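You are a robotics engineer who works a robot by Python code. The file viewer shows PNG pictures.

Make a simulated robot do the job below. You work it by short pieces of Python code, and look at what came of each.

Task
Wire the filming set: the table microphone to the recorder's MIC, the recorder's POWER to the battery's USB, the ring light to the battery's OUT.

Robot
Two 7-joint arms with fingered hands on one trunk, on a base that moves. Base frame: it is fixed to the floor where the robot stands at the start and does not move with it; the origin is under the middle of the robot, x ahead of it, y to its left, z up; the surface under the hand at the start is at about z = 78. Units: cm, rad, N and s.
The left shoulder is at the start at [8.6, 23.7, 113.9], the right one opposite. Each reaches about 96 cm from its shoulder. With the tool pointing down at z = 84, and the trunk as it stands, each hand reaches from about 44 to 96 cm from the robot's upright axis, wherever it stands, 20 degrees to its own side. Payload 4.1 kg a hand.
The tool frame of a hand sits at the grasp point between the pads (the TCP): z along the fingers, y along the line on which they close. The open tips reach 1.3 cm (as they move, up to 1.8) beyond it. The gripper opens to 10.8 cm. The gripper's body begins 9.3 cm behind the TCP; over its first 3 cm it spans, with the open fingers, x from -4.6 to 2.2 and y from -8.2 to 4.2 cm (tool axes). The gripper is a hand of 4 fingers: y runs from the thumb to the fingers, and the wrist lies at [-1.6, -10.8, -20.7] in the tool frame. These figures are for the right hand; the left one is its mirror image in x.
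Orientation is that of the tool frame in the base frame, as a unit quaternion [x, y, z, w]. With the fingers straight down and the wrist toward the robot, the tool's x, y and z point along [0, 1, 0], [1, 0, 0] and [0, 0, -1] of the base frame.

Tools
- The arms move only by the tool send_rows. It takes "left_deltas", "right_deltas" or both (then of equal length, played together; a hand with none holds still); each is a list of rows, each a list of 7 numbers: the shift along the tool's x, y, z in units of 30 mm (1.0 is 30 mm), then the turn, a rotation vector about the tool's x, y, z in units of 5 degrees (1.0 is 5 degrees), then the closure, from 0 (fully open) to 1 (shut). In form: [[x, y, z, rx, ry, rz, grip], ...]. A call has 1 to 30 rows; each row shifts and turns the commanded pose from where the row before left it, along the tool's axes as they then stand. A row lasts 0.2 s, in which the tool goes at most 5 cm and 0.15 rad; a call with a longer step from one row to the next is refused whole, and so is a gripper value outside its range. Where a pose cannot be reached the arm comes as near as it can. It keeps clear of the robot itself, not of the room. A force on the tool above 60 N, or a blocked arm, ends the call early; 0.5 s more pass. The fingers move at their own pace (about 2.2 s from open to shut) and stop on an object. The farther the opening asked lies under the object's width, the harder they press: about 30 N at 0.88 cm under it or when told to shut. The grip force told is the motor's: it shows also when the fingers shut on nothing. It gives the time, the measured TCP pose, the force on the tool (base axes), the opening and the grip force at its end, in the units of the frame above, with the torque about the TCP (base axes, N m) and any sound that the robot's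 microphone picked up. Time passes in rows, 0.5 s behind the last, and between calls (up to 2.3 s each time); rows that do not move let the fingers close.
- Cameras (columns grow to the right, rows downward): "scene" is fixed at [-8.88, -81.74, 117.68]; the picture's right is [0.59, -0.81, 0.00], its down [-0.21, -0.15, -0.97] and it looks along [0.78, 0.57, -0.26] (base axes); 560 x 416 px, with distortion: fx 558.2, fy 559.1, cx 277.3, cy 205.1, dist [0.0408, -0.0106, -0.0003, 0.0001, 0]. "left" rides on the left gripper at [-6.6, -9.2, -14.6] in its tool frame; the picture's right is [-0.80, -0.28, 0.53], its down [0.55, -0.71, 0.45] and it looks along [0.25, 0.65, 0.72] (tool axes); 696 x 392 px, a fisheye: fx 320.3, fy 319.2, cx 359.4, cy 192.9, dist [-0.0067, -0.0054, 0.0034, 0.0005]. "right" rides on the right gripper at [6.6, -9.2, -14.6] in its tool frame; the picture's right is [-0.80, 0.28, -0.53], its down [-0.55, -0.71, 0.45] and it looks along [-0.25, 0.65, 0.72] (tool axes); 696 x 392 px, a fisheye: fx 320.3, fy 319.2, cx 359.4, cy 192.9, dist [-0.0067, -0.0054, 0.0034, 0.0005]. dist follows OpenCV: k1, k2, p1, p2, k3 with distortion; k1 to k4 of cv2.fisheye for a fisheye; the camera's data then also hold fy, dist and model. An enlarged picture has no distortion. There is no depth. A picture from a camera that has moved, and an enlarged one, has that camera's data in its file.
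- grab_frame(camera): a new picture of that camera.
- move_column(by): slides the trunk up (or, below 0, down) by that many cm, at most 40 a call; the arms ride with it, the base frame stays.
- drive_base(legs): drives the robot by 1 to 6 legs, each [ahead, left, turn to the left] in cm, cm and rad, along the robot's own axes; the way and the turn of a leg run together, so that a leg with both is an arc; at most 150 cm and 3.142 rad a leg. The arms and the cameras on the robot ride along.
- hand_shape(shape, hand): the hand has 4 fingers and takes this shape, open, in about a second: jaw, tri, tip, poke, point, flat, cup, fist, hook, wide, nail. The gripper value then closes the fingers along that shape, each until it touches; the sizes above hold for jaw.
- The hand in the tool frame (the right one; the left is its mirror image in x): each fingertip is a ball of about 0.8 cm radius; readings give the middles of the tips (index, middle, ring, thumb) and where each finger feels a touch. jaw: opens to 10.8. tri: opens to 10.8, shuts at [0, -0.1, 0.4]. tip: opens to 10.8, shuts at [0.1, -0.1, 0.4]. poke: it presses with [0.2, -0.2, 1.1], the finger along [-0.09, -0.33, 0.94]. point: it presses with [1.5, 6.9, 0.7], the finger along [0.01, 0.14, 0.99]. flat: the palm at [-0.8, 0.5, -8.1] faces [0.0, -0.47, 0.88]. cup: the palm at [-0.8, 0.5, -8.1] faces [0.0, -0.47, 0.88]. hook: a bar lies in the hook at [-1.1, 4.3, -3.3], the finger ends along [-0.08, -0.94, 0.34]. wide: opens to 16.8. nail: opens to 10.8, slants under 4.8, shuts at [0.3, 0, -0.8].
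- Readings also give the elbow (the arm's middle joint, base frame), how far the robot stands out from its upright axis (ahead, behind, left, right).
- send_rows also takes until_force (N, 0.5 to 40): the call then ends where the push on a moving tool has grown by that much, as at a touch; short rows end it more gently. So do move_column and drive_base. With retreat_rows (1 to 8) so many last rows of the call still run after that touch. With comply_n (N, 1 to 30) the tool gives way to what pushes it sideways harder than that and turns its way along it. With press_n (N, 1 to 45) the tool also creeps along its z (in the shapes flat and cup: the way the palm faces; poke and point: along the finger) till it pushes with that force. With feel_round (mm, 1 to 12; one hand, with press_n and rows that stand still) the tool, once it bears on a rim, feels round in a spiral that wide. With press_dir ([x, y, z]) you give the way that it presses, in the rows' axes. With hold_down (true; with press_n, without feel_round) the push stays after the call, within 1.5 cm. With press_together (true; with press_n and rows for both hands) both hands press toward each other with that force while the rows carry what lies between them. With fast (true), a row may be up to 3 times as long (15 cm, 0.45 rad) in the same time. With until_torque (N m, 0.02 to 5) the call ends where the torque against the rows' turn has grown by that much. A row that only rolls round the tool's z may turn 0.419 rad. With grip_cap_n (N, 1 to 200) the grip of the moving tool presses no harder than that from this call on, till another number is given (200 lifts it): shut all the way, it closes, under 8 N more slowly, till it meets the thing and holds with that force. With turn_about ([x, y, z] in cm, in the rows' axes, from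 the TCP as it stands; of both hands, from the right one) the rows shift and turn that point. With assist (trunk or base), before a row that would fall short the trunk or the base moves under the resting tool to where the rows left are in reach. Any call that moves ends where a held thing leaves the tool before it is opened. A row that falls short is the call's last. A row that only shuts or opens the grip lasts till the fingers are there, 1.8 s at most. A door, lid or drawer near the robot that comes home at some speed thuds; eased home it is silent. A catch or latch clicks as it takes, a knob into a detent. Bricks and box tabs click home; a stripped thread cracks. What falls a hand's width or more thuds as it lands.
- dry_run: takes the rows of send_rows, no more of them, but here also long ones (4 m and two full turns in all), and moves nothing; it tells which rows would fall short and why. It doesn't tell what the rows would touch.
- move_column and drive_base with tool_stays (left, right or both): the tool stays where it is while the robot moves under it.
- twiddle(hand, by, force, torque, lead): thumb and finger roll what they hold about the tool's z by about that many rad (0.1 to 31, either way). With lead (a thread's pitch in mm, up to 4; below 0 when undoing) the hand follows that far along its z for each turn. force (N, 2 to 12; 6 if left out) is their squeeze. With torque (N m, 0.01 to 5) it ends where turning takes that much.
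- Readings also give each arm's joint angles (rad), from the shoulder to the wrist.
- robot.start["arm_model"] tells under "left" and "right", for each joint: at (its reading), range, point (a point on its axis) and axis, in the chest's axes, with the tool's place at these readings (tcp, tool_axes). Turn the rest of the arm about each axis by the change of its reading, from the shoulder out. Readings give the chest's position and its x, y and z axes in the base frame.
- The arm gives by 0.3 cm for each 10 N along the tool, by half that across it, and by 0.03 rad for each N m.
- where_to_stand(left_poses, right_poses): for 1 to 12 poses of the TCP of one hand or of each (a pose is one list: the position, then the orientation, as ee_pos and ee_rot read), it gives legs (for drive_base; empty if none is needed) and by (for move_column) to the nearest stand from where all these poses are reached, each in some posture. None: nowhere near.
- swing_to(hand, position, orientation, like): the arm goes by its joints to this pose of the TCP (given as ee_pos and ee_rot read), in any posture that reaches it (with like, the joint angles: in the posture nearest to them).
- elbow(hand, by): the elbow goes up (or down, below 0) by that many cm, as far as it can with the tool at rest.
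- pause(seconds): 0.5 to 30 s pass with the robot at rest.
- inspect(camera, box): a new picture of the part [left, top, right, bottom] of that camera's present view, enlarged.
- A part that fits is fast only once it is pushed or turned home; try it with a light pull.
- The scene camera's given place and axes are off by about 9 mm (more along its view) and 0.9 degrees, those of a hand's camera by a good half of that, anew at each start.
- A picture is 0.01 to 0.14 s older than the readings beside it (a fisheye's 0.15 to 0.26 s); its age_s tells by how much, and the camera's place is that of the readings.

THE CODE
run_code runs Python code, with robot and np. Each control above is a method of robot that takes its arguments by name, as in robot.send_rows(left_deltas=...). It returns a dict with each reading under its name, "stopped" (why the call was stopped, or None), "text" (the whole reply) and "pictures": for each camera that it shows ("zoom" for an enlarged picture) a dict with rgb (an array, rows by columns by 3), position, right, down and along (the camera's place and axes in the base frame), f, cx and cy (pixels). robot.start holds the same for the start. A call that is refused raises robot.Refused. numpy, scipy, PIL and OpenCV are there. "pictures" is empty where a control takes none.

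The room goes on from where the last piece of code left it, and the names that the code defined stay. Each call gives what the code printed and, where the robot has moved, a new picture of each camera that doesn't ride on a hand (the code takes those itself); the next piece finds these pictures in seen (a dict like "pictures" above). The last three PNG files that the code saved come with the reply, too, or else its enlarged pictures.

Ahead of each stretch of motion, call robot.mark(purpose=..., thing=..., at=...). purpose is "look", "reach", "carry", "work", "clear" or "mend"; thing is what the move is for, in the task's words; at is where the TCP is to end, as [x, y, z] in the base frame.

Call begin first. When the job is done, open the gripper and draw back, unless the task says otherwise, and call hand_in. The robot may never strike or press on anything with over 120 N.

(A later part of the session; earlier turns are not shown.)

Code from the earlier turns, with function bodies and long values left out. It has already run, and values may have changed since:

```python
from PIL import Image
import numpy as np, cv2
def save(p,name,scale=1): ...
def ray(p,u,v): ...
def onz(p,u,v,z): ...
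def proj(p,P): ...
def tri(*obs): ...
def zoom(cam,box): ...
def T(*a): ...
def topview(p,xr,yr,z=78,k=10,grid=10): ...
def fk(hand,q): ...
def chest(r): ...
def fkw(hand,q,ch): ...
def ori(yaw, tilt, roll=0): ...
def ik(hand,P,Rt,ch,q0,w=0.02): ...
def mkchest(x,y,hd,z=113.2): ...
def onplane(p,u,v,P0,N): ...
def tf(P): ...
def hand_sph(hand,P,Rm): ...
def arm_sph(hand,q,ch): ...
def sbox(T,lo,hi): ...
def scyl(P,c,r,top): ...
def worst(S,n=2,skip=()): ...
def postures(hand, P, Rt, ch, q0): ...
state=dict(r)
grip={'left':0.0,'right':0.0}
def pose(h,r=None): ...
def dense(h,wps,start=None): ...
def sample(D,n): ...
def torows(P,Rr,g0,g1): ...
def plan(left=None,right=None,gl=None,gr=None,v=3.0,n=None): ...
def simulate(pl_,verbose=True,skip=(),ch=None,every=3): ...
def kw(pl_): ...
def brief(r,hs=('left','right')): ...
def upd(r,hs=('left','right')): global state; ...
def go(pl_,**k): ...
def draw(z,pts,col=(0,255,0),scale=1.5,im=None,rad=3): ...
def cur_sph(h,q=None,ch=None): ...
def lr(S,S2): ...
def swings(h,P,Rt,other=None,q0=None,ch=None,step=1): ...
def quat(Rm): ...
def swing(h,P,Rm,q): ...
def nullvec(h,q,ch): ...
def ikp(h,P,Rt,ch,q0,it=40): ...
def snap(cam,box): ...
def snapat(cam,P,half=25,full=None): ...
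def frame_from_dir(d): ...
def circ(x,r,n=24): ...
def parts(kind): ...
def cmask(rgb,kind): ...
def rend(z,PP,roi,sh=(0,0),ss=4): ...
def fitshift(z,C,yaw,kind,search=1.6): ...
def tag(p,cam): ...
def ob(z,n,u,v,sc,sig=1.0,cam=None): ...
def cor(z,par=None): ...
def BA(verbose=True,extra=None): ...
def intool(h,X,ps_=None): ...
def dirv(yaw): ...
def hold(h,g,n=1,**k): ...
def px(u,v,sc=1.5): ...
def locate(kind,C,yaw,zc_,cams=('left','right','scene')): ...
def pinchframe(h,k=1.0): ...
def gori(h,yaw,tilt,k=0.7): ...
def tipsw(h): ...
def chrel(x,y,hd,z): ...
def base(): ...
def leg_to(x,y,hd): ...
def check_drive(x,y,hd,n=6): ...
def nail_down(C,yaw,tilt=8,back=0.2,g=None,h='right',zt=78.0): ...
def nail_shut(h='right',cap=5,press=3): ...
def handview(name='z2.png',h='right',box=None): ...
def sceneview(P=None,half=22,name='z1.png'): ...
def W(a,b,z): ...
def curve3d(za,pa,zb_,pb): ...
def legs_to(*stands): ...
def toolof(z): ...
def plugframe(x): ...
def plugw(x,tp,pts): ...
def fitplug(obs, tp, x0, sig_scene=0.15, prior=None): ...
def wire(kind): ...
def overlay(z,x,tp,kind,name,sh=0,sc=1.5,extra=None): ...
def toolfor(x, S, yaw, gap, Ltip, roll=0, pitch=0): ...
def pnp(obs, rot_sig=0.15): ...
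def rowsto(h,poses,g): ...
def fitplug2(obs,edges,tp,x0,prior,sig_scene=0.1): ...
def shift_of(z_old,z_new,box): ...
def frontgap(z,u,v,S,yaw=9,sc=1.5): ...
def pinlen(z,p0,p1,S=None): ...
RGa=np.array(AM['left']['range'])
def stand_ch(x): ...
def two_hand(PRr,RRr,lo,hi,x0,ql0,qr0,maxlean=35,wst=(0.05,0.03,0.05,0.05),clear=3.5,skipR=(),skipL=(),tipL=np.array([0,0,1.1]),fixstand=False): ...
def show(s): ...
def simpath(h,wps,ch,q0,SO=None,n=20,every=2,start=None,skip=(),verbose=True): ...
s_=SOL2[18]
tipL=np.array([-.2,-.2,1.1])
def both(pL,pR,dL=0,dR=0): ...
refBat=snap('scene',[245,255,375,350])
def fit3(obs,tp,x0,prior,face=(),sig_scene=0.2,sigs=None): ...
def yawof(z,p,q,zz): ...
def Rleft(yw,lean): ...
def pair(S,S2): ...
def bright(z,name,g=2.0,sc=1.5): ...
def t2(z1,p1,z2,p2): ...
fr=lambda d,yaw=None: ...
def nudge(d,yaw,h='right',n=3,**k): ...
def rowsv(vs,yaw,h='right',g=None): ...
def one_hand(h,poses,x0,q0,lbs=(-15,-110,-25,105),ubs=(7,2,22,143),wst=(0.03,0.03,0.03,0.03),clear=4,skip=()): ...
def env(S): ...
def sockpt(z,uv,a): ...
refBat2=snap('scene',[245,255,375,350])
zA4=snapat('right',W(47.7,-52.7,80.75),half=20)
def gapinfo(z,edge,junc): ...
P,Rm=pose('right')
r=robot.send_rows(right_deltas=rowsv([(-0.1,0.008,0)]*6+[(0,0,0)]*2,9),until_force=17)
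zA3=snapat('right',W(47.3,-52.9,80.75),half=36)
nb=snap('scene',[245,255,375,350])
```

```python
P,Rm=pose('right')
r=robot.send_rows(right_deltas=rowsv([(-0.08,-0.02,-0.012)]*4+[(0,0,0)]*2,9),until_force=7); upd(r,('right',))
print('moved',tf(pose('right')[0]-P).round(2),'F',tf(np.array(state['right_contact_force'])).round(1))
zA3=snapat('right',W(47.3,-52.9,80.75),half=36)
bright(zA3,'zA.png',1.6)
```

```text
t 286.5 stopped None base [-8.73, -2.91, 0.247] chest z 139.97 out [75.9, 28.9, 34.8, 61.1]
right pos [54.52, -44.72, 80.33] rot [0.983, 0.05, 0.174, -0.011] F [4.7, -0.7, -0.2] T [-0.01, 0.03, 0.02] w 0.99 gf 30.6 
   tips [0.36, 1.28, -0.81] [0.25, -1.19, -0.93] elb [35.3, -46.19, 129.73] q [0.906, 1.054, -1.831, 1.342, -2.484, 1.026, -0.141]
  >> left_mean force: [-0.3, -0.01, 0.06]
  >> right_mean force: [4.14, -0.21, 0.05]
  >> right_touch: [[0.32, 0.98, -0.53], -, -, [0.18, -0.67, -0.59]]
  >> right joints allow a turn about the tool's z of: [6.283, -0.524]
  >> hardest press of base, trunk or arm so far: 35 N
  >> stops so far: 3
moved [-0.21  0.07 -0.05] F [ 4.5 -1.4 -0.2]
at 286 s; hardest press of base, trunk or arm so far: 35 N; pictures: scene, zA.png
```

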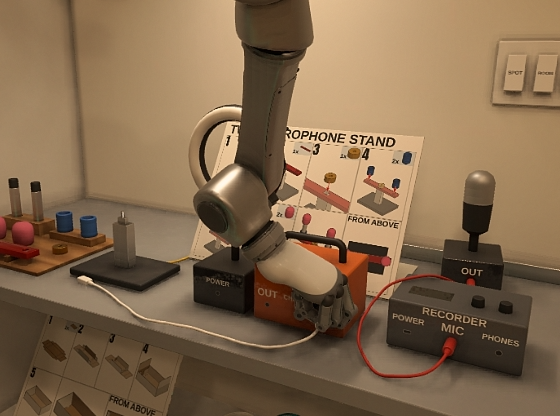

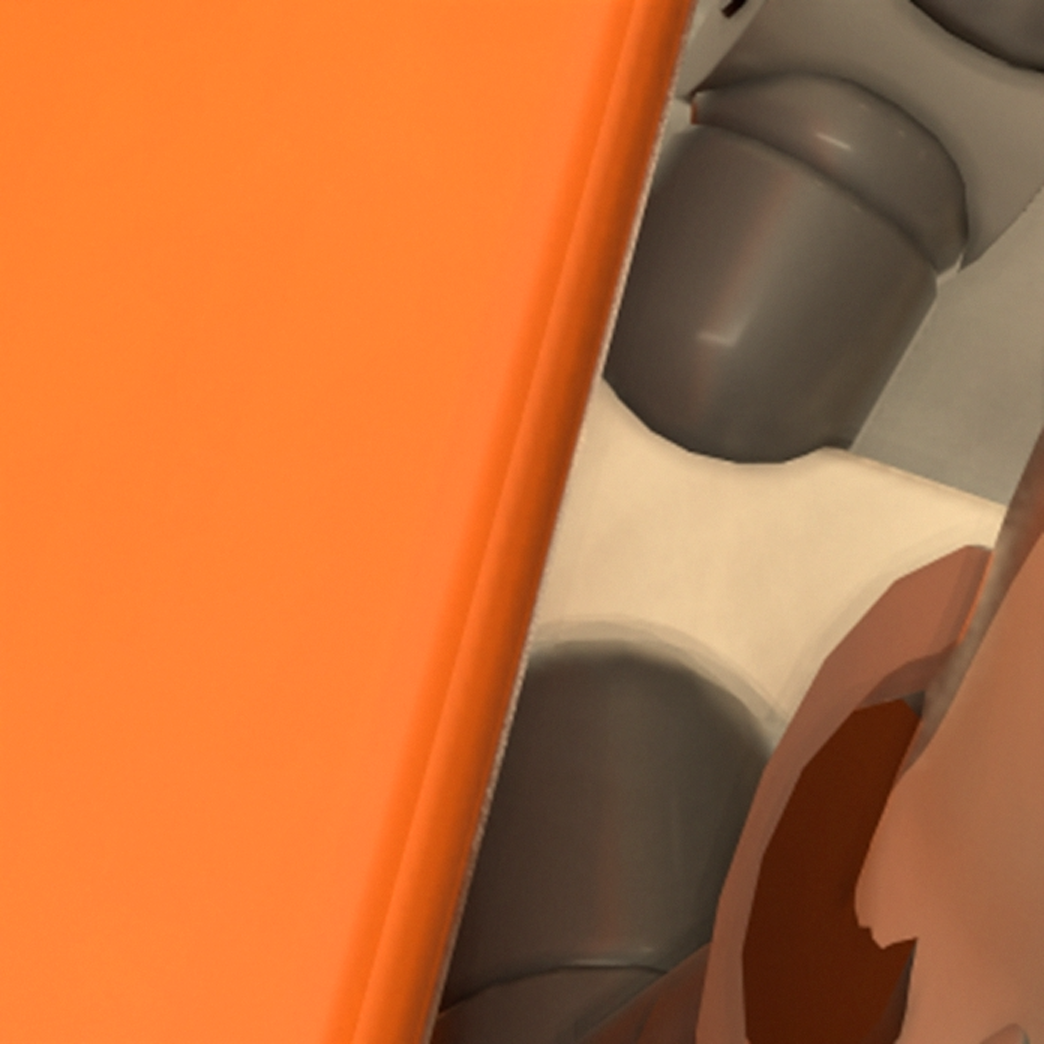

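```python
zC1=snapat('scene',W(44.5,-7.5,78.5),half=22); bright(zC1,'o1.png',1.3)
fullL=robot.grab_frame(camera='left')['pictures']['left']; save(fullL,'o3.png',1.5)
zC2=snapat('left',W(44.5,-7.5,78.5),half=28,full=fullL); bright(zC2,'o2.png',1.3)
print(zC1['rgb'].shape,zC2['rgb'].shape)
```

```text
(414, 560, 3) (696, 696, 3)
at 286 s; hardest press of base, trunk or arm so far: 35 N; pictures: o1.png, o3.png, o2.png
```

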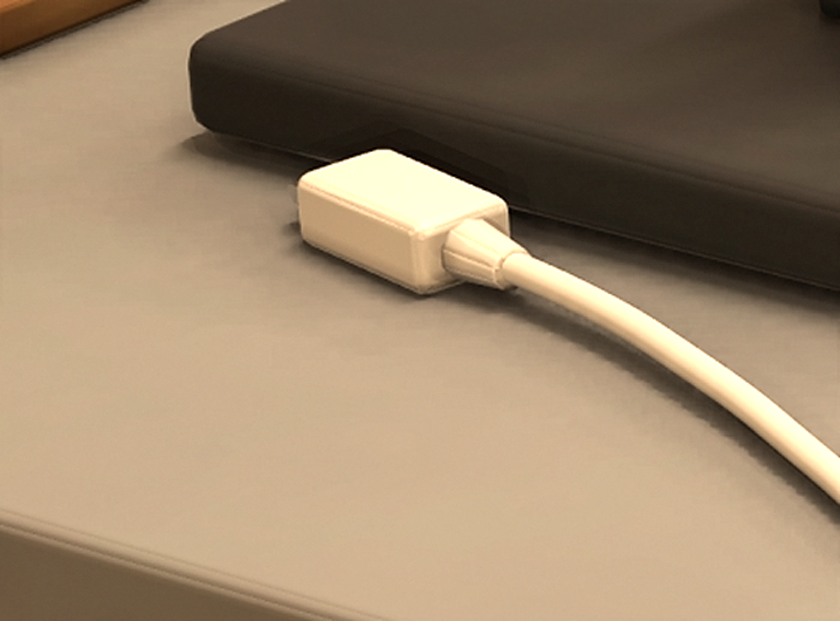

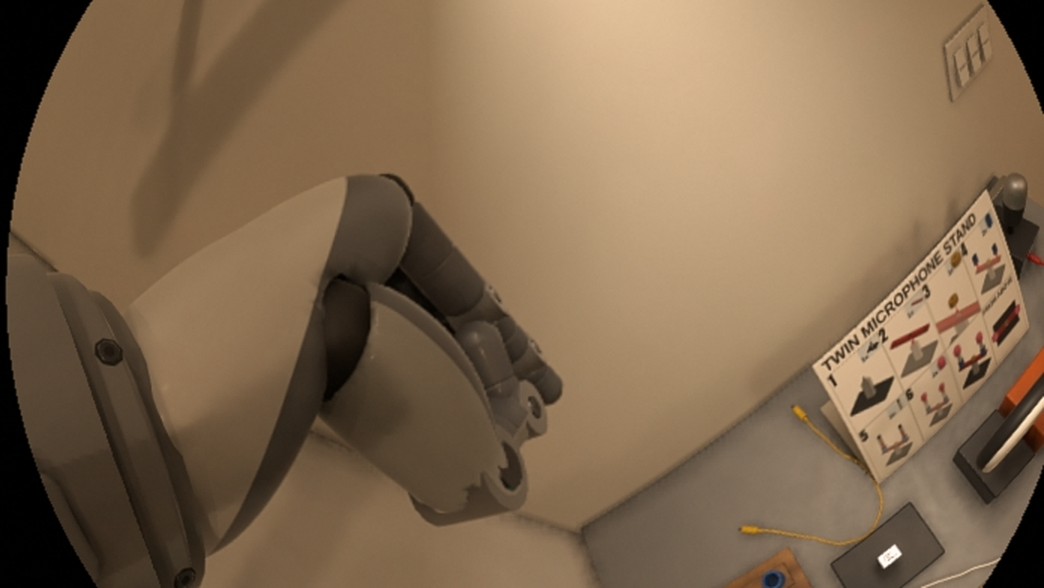

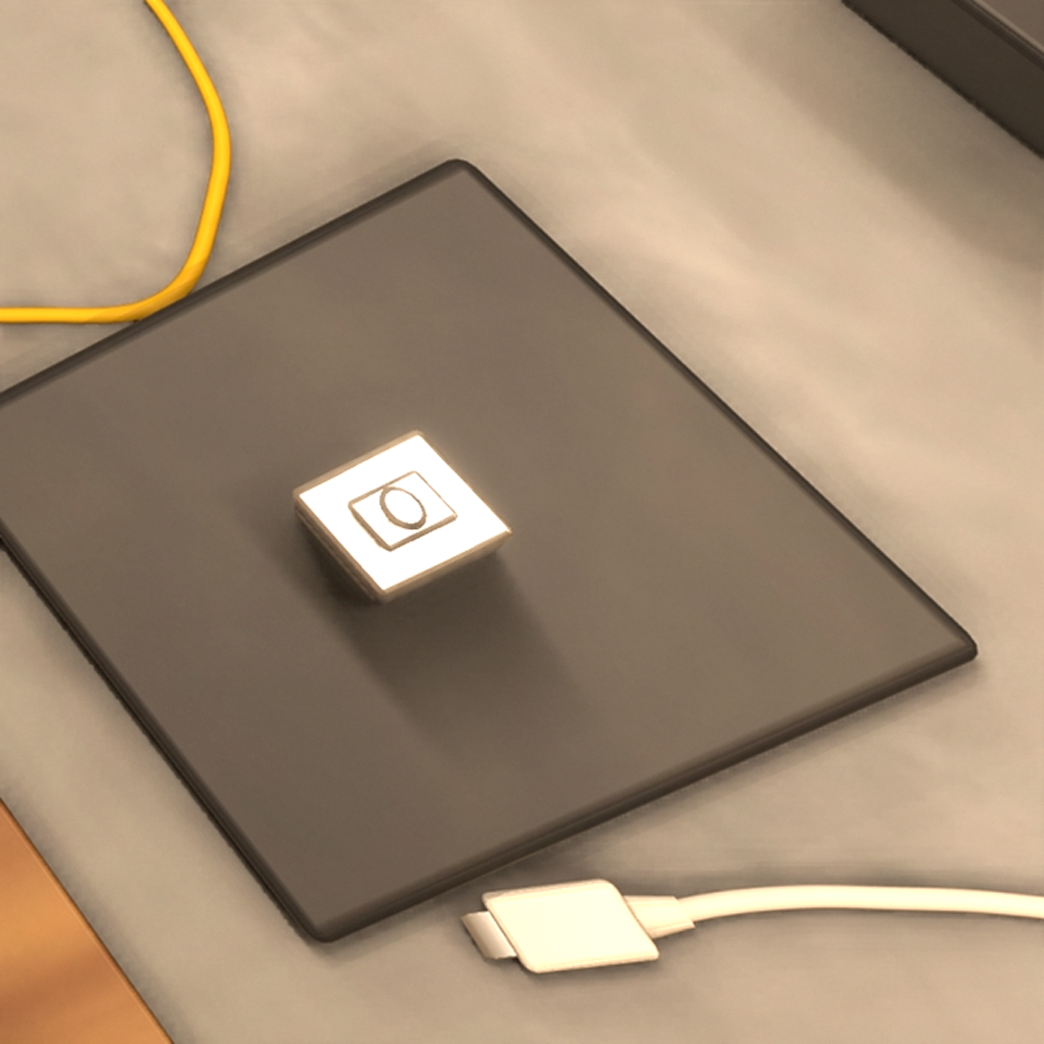

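```python
for nm,z_,pts in [('left',zC2,dict(fF=(482,893),fN=(533,975),rF=(607,880),rN=(660,958),pinF=(460,917),pinN=(487,958),pinF2=(490,910),pinN2=(517,957),relief=(692,912))),('scene',zC1,dict(fF=(388,148),fN=(297,178),rF=(510,203),rN=(415,235),relief=(508,272)))]:
    print(nm,{k:tf(onz(cor(z_),*px(*uv),78.8 if k[0]!='p' and k!='relief' else 78.5)).round(2).tolist()[:2] for k,uv in pts.items()})
print('plate left',[tf(onz(cor(zC2),*px(*uv),zz)).round(2) for uv,zz in [((322,942),78.2),((978,655),78.2),((458,158),79.4)]])
print('plate scene',[tf(onz(cor(zC1),*px(*uv),zz)).round(2) for uv,zz in [((208,132),78.1),((840,288),78.1)]])
print('scene bottom',[tf(onz(cor(zC1),*px(*uv),78.1)).round(2) for uv in [(303,243),(420,294)]])
for k,(a_,b_) in dict(fF=((482,893),(388,148)),fN=((533,975),(297,178)),rF=((607,880),(510,203)),rN=((660,958),(415,235))).items():
    X,e=t2(zC2,a_,zC1,b_); print(k,tf(X).round(2),round(e,2))
```

```text
left {'fF': [46.6, -5.64], 'fN': [45.18, -5.32], 'rF': [46.02, -8.2], 'rN': [44.69, -7.93], 'pinF': [46.39, -4.83], 'pinN': [45.66, -4.71], 'pinF2': [46.3, -5.52], 'pinN2': [45.5, -5.3], 'relief': [45.09, -9.24]}
scene {'fF': [46.72, -5.75], 'fN': [45.41, -5.51], 'rF': [46.11, -8.47], 'rN': [44.75, -8.21], 'relief': [44.95, -9.55]}
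plate left [array([46.88, -1.68, 78.2 ]), array([ 46.82, -18.42,  78.2 ]), array([ 58.22, -18.31,  79.4 ])]
plate scene [array([47.24, -1.95, 78.1 ]), array([ 47.29, -12.82,  78.1 ])]
scene bottom [array([45.08, -5.88, 78.1 ]), array([44.59, -8.4 , 78.1 ])]
fF [46.66 -5.7  78.81] 0.08
fN [45.29 -5.42 78.81] 0.15
rF [46.11 -8.29 78.75] 0.13
rN [44.77 -8.01 78.74] 0.12
at 286 s; hardest press of base, trunk or arm so far: 35 N; pictures: none, as the robot has not moved
```

```python
Rd=ori(69,18)
idx=W(46.0,-10.3,78.9+3.2)
Ppre=idx-Rd@np.array([0.6,3.5,0.2])
P,Rm=pose('right'); print(tf(P),tf(Ppre))
wps=[(P+W(-0.6,0,1.6),Rm),(W(42.5,-50,85),ori(12,20)),(W(41,-30,86.5),ori(40,19)),(Ppre+W(-0.5,-2,1.5),ori(66,18)),(Ppre,Rd)]
pl=plan(right=wps,gr=0.5,v=2.5)
print(len(pl['right']['rows']))
simulate(pl,every=2,skip=('table',))
print(robot.dry_run(**kw(pl))['text'])
```

```text
[ 46.85 -52.7   80.33] [42.65 -9.1  82.1 ]
22
0  r [ 55. -45.  80.] e0.0 elb[ 35. -46. 129.] [(0.5, 'bat', 0), (1.7, 'ring', 17)] LR 33.7
2  r [ 53. -45.  83.] e0.0 elb[ 35. -48. 132.] [(1.9, 'bat', 0), (2.8, 'ring', 17)] LR 33.7
4  r [ 49. -42.  85.] e0.0 elb[ 34. -49. 133.] [(4.8, 'bat', 0), (6.9, 'ring', 16)] LR 33.7
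6  r [ 48. -38.  86.] e0.0 elb[ 35. -48. 133.] [(5.5, 'bat', 0), (8.0, 'ringbase', 9)] LR 33.7
8  r [ 47. -33.  86.] e0.0 elb[ 36. -46. 133.] [(5.4, 'bat', 0), (7.0, 'ringbase', 0)] LR 33.6
10  r [ 46. -28.  86.] e0.0 elb[ 38. -44. 132.] [(5.6, 'bat', 0), (5.7, 'ringbase', 0)] LR 33.6
12  r [ 45. -23.  86.] e0.0 elb[ 39. -41. 131.] [(5.4, 'ringbase', 0), (7.8, 'bat', 1)] LR 33.6
14  r [ 45. -18.  86.] e0.0 elb[ 40. -38. 130.] [(5.0, 'ringbase', 0), (9.6, 'ring', 1)] LR 33.6
16  r [ 44. -13.  86.] e0.0 elb[ 41. -35. 128.] [(6.9, 'ringbase', 1), (8.0, 'standbase', 0)] LR 33.6
18  r [44. -8. 85.] e0.0 elb[ 41. -31. 127.] [(6.2, 'standbase', 0), (7.4, 'post', 0)] LR 33.6
20  r [43. -4. 83.] e0.0 elb[ 41. -28. 126.] [(4.2, 'post', 1), (4.7, 'standbase', 0)] LR 33.6
22  r [44. -2. 82.] e0.0 elb[ 41. -27. 125.] [(3.2, 'post', 1), (3.3, 'standbase', 0)] LR 33.6
q end {'right': array([ 1.1 ,  0.53, -1.92,  1.73, -2.85,  1.3 , -0.42])}
every row is in reach
right fingertips at the last pose, as now bent (base frame): [[44.9, -2.8, 82.8], [42.4, -4.9, 87.7], [41.4, -6.6, 87.9], [42.5, -2.0, 82.9]]
at 286 s; hardest press of base, trunk or arm so far: 35 N; pictures: scene
```

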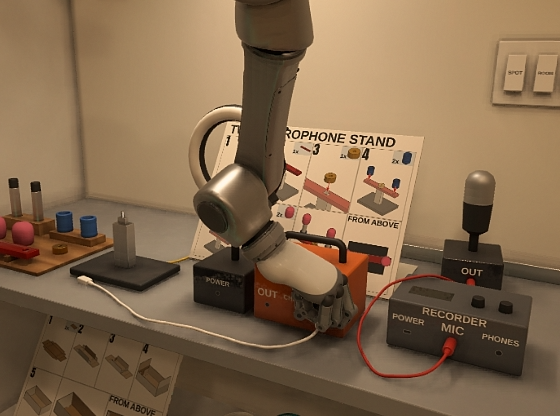

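```python
print(RGa.round(2).tolist())
robot.mark(purpose='clear',thing="let go of the USB-A plug in the battery",at=[float(x) for x in P+W(-0.6,0,1.6)])
r=robot.send_rows(right_deltas=rowsv([(0.18,0,0)],9)+[[0,0,0,0,0,0,0.78]]); grip['right']=0.78; upd(r,('right',))
robot.mark(purpose='reach',thing="white lead's USB-C plug",at=[float(x) for x in Ppre])
pl=plan(right=wps,gr=0.5,v=2.5)
for row in pl['right']['rows'][:4]: row[6]=0.78
go(pl)
print(tf(tipsw('right')).round(2))
fullR=robot.grab_frame(camera='right')['pictures']['right']; save(fullR,'o3.png',1.5)
zS=snap('scene',[50,225,170,315]); bright(zS,'o1.png',1.3)
zS2=snap('scene',[300,295,360,355]); bright(zS2,'o2.png',1.5)
```

```text
[[-1.15, 2.97], [-0.4, 2.57], [-2.57, 2.57], [0.03, 2.51], [-2.86, 2.86], [-2.01, 2.01], [-3.0, 3.0]]
t 288.2 stopped None base [-8.74, -2.91, 0.247] chest z 139.97 out [75.9, 28.9, 34.8, 61.6]
right pos [54.54, -44.68, 80.38] rot [0.983, 0.049, 0.174, -0.011] F [0.2, -0.3, 0.4] T [0.01, 0.01, 0.04] w 2.53 gf 0.0 
   tips [0.19, 1.99, -0.86] [-0.02, -1.98, -0.89] elb [34.88, -46.01, 129.71] q [0.908, 1.052, -1.831, 1.342, -2.482, 1.03, -0.141]
  >> right joints allow a turn about the tool's z of: [6.283, -0.524]
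  >> hardest press of base, trunk or arm so far: 35 N
  >> stops so far: 3
t 293.8 stopped None base [-8.74, -2.91, 0.247] chest z 139.88 out [75.9, 28.9, 34.9, 42.3]
right pos [43.61, -2.28, 81.86] rot [0.816, 0.558, 0.128, -0.084] F [0.4, 0.4, 0.4] T [0.02, 0.0, 0.01] w 5.39 gf 0.1 
   tips [0.04, 3.47, -0.5] [-0.18, -3.51, -0.62] elb [41.04, -26.2, 125.47] q [1.101, 0.529, -1.92, 1.733, -2.852, 1.314, -0.412]
  >> right joints allow a turn about the tool's z of: [5.585, -0.175]
  >> hardest press of base, trunk or arm so far: 35 N
  >> stops so far: 3
  err right [ 0.06  0.03 -0.24] [-0.49 -0.16 -0.32]
[[ 45.65 -10.92  82.37]
 [ 41.12 -11.02  86.42]
 [ 39.78 -12.42  86.69]
 [ 39.5   -7.61  82.38]]
at 294 s; hardest press of base, trunk or arm so far: 35 N; pictures: scene, o3.png, o1.png, o2.png
```

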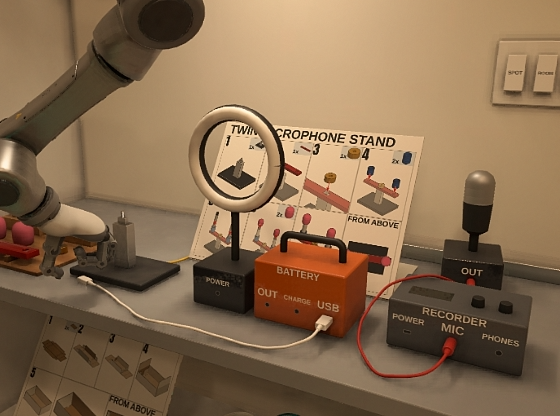

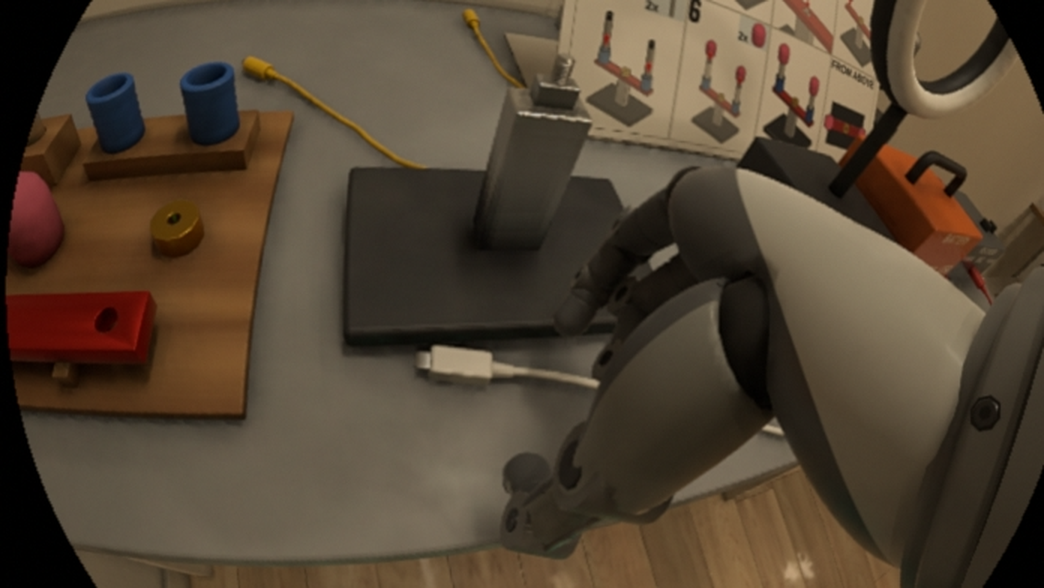

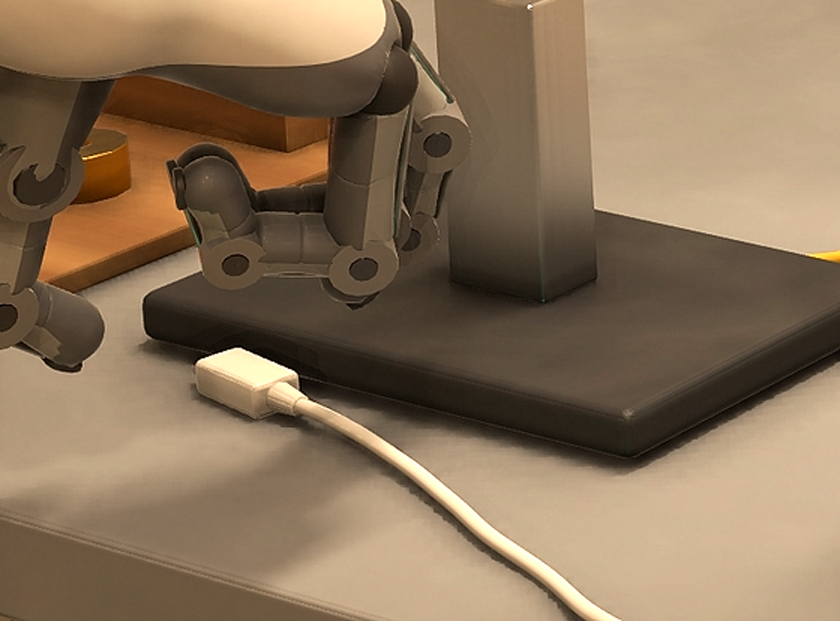

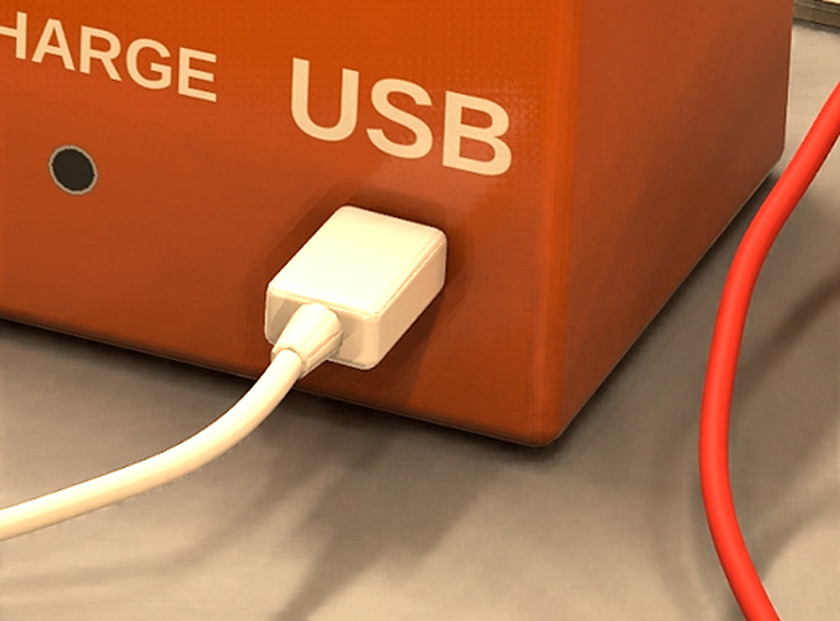

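```python
Rd=ori(66,18)
tgt=W(45.8,-10.2,81.2)-Rd@np.array([0.5,4.85,0.35])
robot.mark(purpose='reach',thing="white lead's USB-C plug: fingertip behind its strain relief",at=[float(x) for x in tgt])
pl=plan(right=[(tgt,Rd)],gr=0.25,n=6); go(pl)
print(tf(tipsw('right')).round(2))
fullR=robot.grab_frame(camera='right')['pictures']['right']
zR=snapat('right',W(45.8,-9.5,79.5),half=60,full=fullR); bright(zR,'o2.png',1.5)
zS=snap('scene',[60,245,140,305]); bright(zS,'o1.png',1.4)
```

```text
t 295.3 stopped None base [-8.74, -2.91, 0.247] chest z 139.88 out [75.9, 28.9, 34.9, 41.4]
right pos [42.22, -1.62, 81.28] rot [0.828, 0.538, 0.132, -0.087] F [-0.8, -1.1, -0.7] T [0.0, -0.02, 0.01] w 7.93 gf 0.0 
   tips [-0.05, 4.76, 0.39] [-0.43, -4.71, 0.23] elb [40.5, -25.75, 124.26] q [1.073, 0.499, -1.902, 1.728, -2.85, 1.363, -0.375]
  >> right joints allow a turn about the tool's z of: [5.585, -0.349]
  >> hardest press of base, trunk or arm so far: 35 N
  >> stops so far: 3
  err right [ 0.06 -0.15 -0.1 ] [0.22 0.03 0.05]
[[ 45.48 -10.73  80.88]
 [ 39.77 -10.13  85.82]
 [ 38.36 -11.47  86.07]
 [ 37.31  -5.92  80.94]]
at 295 s; hardest press of base, trunk or arm so far: 35 N; pictures: scene, o2.png, o1.png
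```

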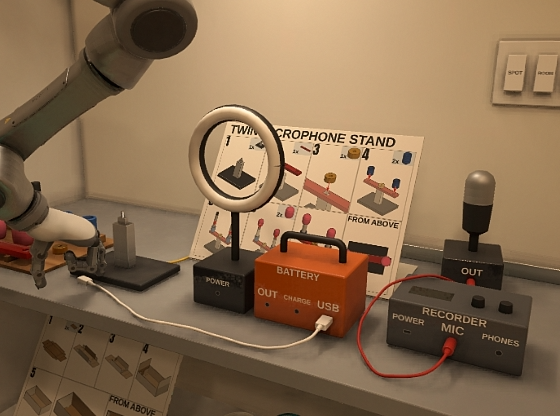

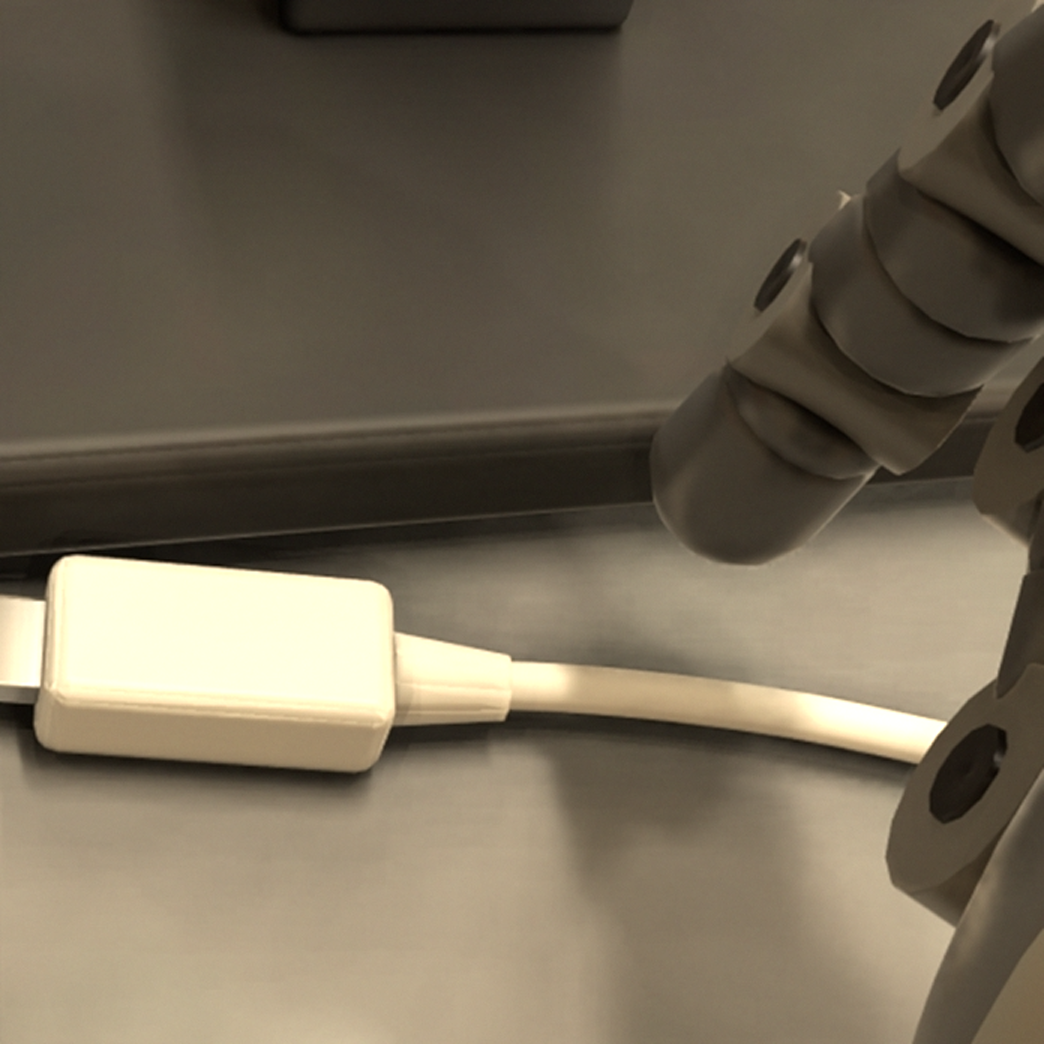

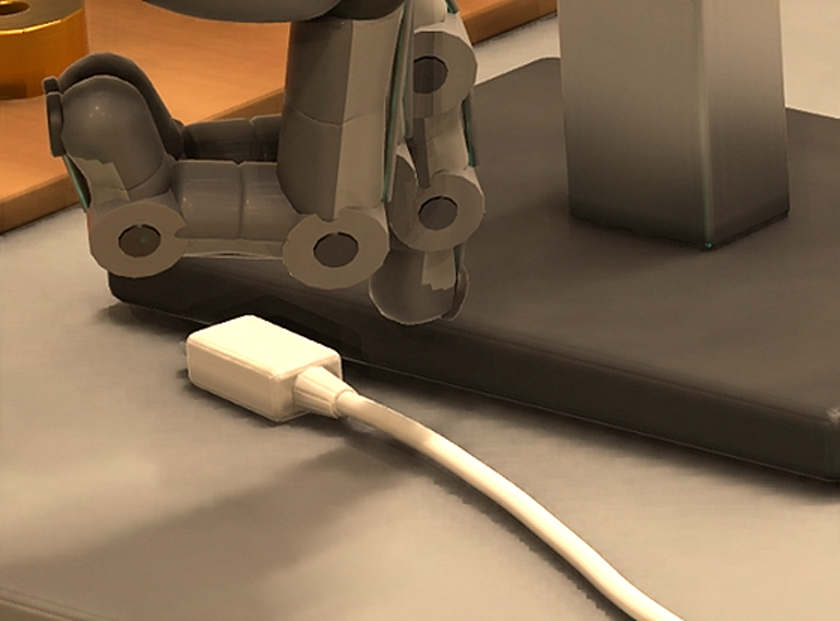

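```python
c_=cor(zR)
print('plate',[tf(onz(c_,*px(*uv),78.15)).round(2) for uv in [(60,550),(640,500)]],[tf(onz(c_,*px(*uv),79.4)).round(2) for uv in [(60,455),(640,418)]])
print('cable',[tf(onz(c_,*px(*uv),zz)).round(2) for uv,zz in [((397,678),78.45),((510,688),78.45),((620,692),78.4),((750,708),78.3),((930,742),78.25)]])
print('plug',[tf(onz(c_,*px(*uv),78.8)).round(2) for uv in [(55,555),(48,697),(392,582),(392,712)]])
print('ball',tf(onz(c_,*px(752,468),80.88)).round(2), tf(t2(zR,(752,468),zS,(415,280))[0]).round(2), tf(tipsw('right')[0]).round(2))
```

```text
plate [array([47.15, -5.98, 78.15]), array([ 47.13, -11.21,  78.15])] [array([47.25, -5.86, 79.4 ]), array([ 47.17, -10.86,  79.4 ])]
cable [array([45.42, -8.44, 78.45]), array([45.21, -9.37, 78.45]), array([ 45.08, -10.34,  78.4 ]), array([ 44.83, -11.49,  78.3 ]), array([ 44.32, -13.07,  78.25])]
plug [array([46.7, -5.8, 78.8]), array([45.41, -5.53, 78.8 ]), array([46.13, -8.49, 78.8 ]), array([44.93, -8.2 , 78.8 ])]
ball [ 45.6  -10.91  80.88] [ 45.56 -10.89  80.87] [ 45.48 -10.73  80.88]
at 295 s; hardest press of base, trunk or arm so far: 35 N; pictures: none, as the robot has not moved
```

```python
P,Rm=pose('right'); b0=W(45.6,-10.9,80.88)
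p1=P+W(46.05,-9.7,80.2)-b0; p2=P+W(46.05,-9.65,79.0)-b0
pl=plan(right=[(p1,Rm),(p2,Rm)],n=7); r=go(pl,until_force=3)
print(tf(tipsw('right')[0]).round(2))
if r['stopped'] is None:
    P,Rm=pose('right'); tgt=P+W(-3.0,0.3,0)
    robot.mark(purpose='work',thing="draw the USB-C plug away from the stand's base plate",at=[float(x) for x in tgt])
    r=go(plan(right=[(tgt,Rm)],n=9),until_force=4)
    print(tf(tipsw('right')[0]).round(2))
fullR=robot.grab_frame(camera='right')['pictures']['right']
zR=snapat('right',W(44.3,-8,78.8),half=75,full=fullR); bright(zR,'o2.png',1.5)
zS=snap('scene',[50,245,140,312]); bright(zS,'o1.png',1.4)
```

```text
t 297.1 stopped None base [-8.74, -2.91, 0.247] chest z 139.88 out [75.9, 28.9, 34.9, 40.1]
right pos [42.47, -0.34, 79.6] rot [0.828, 0.538, 0.132, -0.087] F [-0.5, -0.8, -0.2] T [0.0, 0.03, 0.0] w 7.93 gf 0.0 
   tips [-0.05, 4.76, 0.39] [-0.43, -4.71, 0.23] elb [39.72, -23.96, 122.75] q [1.049, 0.454, -1.897, 1.648, -2.855, 1.335, -0.386]
  >> right joints allow a turn about the tool's z of: [5.585, -0.349]
  >> hardest press of base, trunk or arm so far: 35 N
  >> stops so far: 3
  err right [ 0.   -0.03  0.2 ] [0. 0. 0.]
[45.93 -9.51 79.2 ]
t 299.2 stopped None base [-8.74, -2.91, 0.247] chest z 139.85 out [75.9, 28.9, 34.9, 38.3]
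right pos [39.49, -0.49, 79.34] rot [0.828, 0.538, 0.132, -0.087] F [-0.2, -0.9, 0.8] T [0.01, -0.03, -0.01] w 7.94 gf 0.1 
   tips [-0.05, 4.76, 0.39] [-0.43, -4.71, 0.23] elb [39.59, -22.65, 122.54] q [1.066, 0.412, -1.962, 1.695, -2.85, 1.393, -0.298]
  >> right_touch: [[-0.17, 4.22, 0.86], -, -, -]
  >> right joints allow a turn about the tool's z of: [5.585, -0.349]
  >> hardest press of base, trunk or arm so far: 35 N
  >> stops so far: 3
  err right [ 0.03  0.02 -0.26] [0. 0. 0.]
[42.96 -9.19 78.94]
at 299 s; hardest press of base, trunk or arm so far: 35 N; pictures: scene, o2.png, o1.png
```

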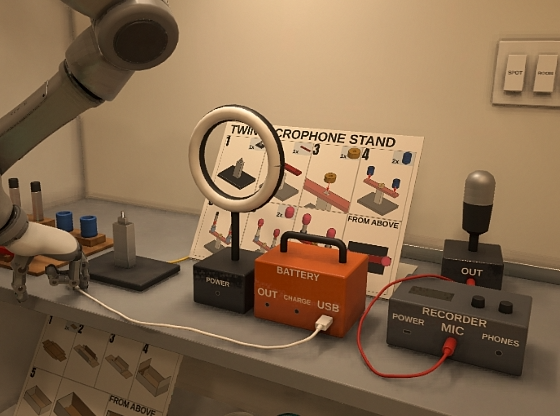

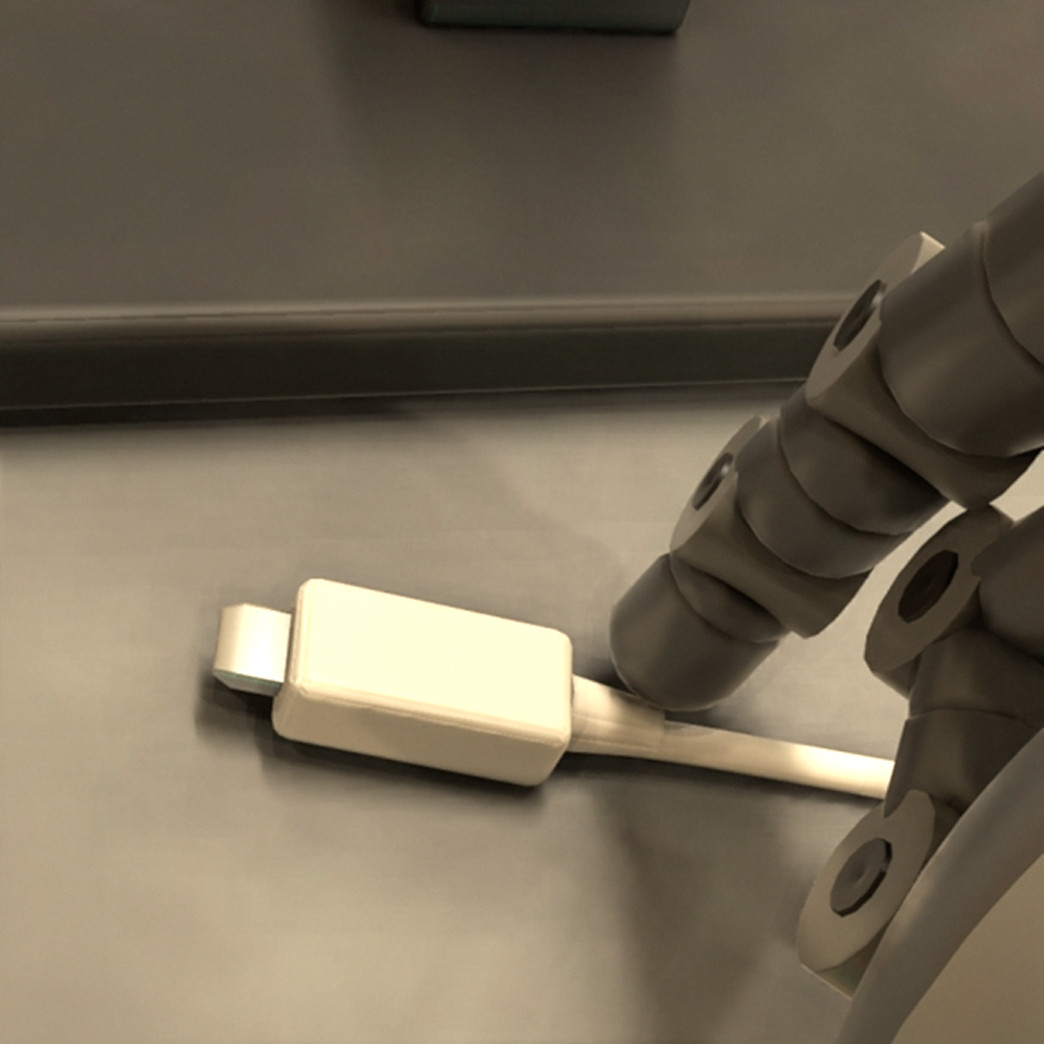

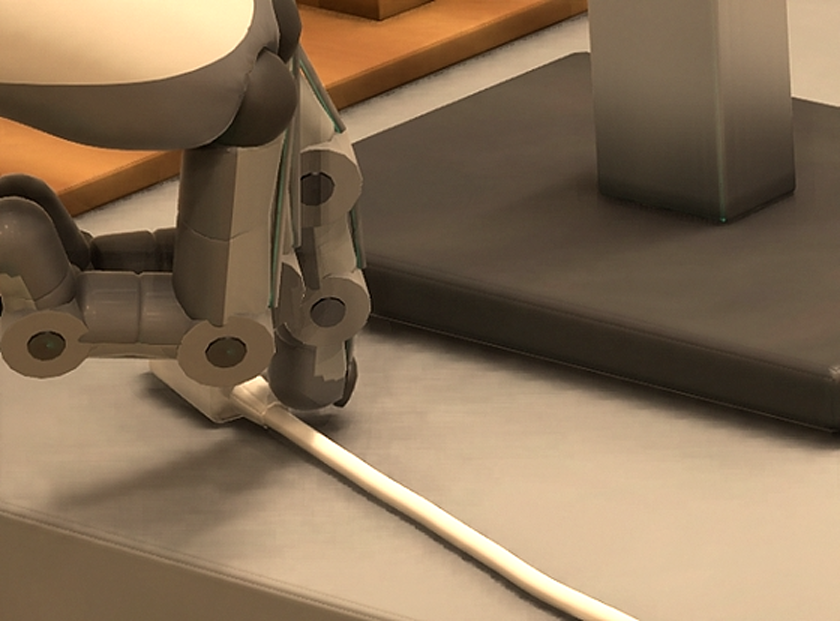

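```python
c_=cor(zR)
print('plate',[tf(onz(c_,*px(*uv),78.15)).round(2) for uv in [(20,408),(780,382)]])
pts=np.array([onz(c_,*px(*uv),78.8) for uv in [(303,577),(285,688),(573,633),(570,742)]]); print(tf(pts).round(2))
Cc=pts.mean(0); ax=(pts[0]+pts[1]-pts[2]-pts[3]); yC=np.degrees(np.arctan2(ax[1],ax[0])); print('centre',tf(Cc).round(2),'yaw',yC.round(1),'len',np.linalg.norm(ax)/2,'w',np.linalg.norm(pts[0]-pts[1]))
print('edges yaw',yawof(zR,(560,630),(320,579),78.8),yawof(zR,(525,784),(285,738),78.1))
print('pin',[tf(onz(c_,*px(*uv),78.55)).round(2) for uv in [(222,607),(213,670),(292,615),(282,683)]])
print('ball',tf(onz(c_,*px(693,630),78.94)).round(2),tf(tipsw('right')[0]).round(2))
print('plate left end',tf(onz(cor(zC2),*px(322,942),78.2)))
```

```text
plate [array([47.13, -3.31, 78.15]), array([ 47.09, -12.02,  78.15])]
[[44.31 -5.59 78.8 ]
 [43.06 -5.16 78.8 ]
 [43.4  -8.14 78.8 ]
 [42.17 -7.75 78.8 ]]
centre [43.23 -6.66 78.8 ] yaw 79.8 len 2.7264428679521404 w 1.3198136652042156
edges yaw 79.4 79.9
pin [array([44.2 , -4.81, 78.55]), array([43.49, -4.59, 78.55]), array([44.04, -5.47, 78.55]), array([43.28, -5.21, 78.55])]
ball [43.23 -9.35 78.94] [42.96 -9.19 78.94]
plate left end [46.88 -1.68 78.2 ]
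at 299 s; hardest press of base, trunk or arm so far: 35 N; pictures: none, as the robot has not moved
```

```python
show(s_); print(s_['RL'].round(2))
sols=[]
for tilt in (22,28):
    RRr=ori(9,tilt); PRr=W(47.9,-64.4,81.2)-RRr@np.array([0.12,0,-0.84])
    sv=two_hand(PRr,RRr,np.array([55,-68,85.3]),np.array([59.5,-63,85.3]),np.array([-7,-38,8,131]),s_['y'][4:11],s_['y'][11:],clear=5.5,maxlean=35)
    s1=sv(s_['y']); show(s1); print('tip',tf(s1['PL']+s1['RL']@tipL).round(1)); sols.append(s1)
```

```text
0.1 stand [ -7. -43.   7. 131.] L [ 58.4 -64.9  86.3] lean 15 ytool [ 0.9 -0.4 -0.2] LR 4.5 [(4.5, 'ring', 14)] [(16.2, 'bat', 8)] 
    ql [ 1.12 -0.05 -1.19  0.91  0.82 -1.05  0.85] elb [ 34. -32. 114.] qr [ 1.17  0.71 -1.79  1.67 -2.34  1.55 -0.03] elb [ 33. -84. 121.]
[[ 0.26  0.93 -0.26]
 [ 0.96 -0.29 -0.06]
 [-0.13 -0.23 -0.96]]
0.01 stand [ -6. -41.   7. 131.] L [ 58.5 -63.1  86.3] lean 19 ytool [ 0.8 -0.4 -0.3] LR 5.5 [(5.5, 'ring', 14)] [(13.0, 'bat', 8)] 
    ql [ 1.35 -0.05 -1.59  0.87  1.25 -0.96  0.92] elb [ 37. -33. 120.] qr [ 1.17  0.6  -1.77  1.61 -2.36  1.6   0.03] elb [ 36. -79. 120.]
tip [ 57.9 -63.1  85.4]
0.01 stand [ -7. -42.   7. 131.] L [ 56.8 -63.1  86.3] lean 21 ytool [ 0.8 -0.5 -0.3] LR 5.5 [(5.5, 'ring', 14)] [(13.1, 'bat', 8)] 
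    ql [ 1.28 -0.05 -1.45  0.89  1.14 -1.05  0.82] elb [ 36. -32. 118.] qr [ 1.17  0.58 -1.8   1.63 -2.44  1.61  0.14] elb [ 35. -79. 120.]
tip [ 56.1 -63.1  85.4]
at 299 s; hardest press of base, trunk or arm so far: 35 N; pictures: none, as the robot has not moved
```

```python
P,Rm=pose('right'); tgt=P+W(-1.0,0.1,0.05)
robot.mark(purpose='work',thing="draw the USB-C plug away from the stand's base plate",at=[float(x) for x in tgt])
r=go(plan(right=[(tgt,Rm)],n=4),until_force=4)
Cc2=Cc+W(-0.9,0.05,0); Rg=ori(77,20); G=Cc2-0.35*dirv(77); G[2]=78.8+1.6; Ph=G-Rg@np.array([0.1,0,-0.87])
robot.mark(purpose='reach',thing="white lead's USB-C plug",at=[float(x) for x in Ph])
P,Rm=pose('right')
pl=plan(right=[(P+W(0.5,0.2,1.2),Rm),(Ph+[0,0,0.3],Rg),(Ph,Rg)],gr=0.78,n=10)
for row in pl['right']['rows'][:2]: row[6]=0.25
print(robot.dry_run(**kw(pl))['text'])
go(pl)
print(tf(tipsw('right')).round(2))
fullR=robot.grab_frame(camera='right')['pictures']['right']
zR=snapat('right',W(42.5,-6.5,79.2),half=60,full=fullR); bright(zR,'o2.png',1.5)
zS=snap('scene',[35,245,125,312]); bright(zS,'o1.png',1.4)
```

```text
t 300.4 stopped None base [-8.74, -2.91, 0.247] chest z 139.89 out [75.9, 28.9, 34.9, 37.4]
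right pos [38.29, -0.45, 79.57] rot [0.828, 0.538, 0.132, -0.087] F [-0.7, 0.9, 0.2] T [-0.03, 0.02, 0.01] w 7.94 gf 0.0 
   tips [-0.05, 4.76, 0.39] [-0.43, -4.71, 0.23] elb [39.83, -22.23, 123.06] q [1.079, 0.393, -1.993, 1.712, -2.841, 1.414, -0.258]
  >> right joints allow a turn about the tool's z of: [5.585, -0.349]
  >> hardest press of base, trunk or arm so far: 35 N
  >> stops so far: 3
  err right [-0.2   0.1   0.18] [0. 0. 0.]
every row is in reach
right fingertips at the last pose, as now bent (base frame): [[47.7, -1.0, 79.2], [42.0, -2.6, 84.0], [41.2, -4.4, 84.2], [38.2, 0.6, 79.2]]
t 302.7 stopped None base [-8.74, -2.91, 0.247] chest z 140.03 out [75.9, 28.9, 35.0, 33.3]
right pos [42.94, 0.02, 79.48] rot [0.769, 0.614, 0.135, -0.11] F [0.2, 0.3, -0.3] T [-0.01, 0.01, 0.0] w 2.19 gf 0.1 
   tips [0.21, 1.73, -0.88] [0.14, -1.79, -0.89] elb [41.48, -17.5, 128.3] q [1.26, 0.328, -2.239, 1.646, -2.868, 1.148, -0.129]
  >> right joints allow a turn about the tool's z of: [6.283, 0.0]
  >> hardest press of base, trunk or arm so far: 35 N
  >> stops so far: 3
  err right [ 0.13  0.07 -0.07] [0.11 0.17 0.24]
[[ 43.99  -7.44  80.37]
 [ 41.06  -8.94  83.88]
 [ 39.97 -10.64  84.13]
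 [ 40.69  -6.2   80.37]]
at 303 s; hardest press of base, trunk or arm so far: 35 N; pictures: scene, o2.png, o1.png
```

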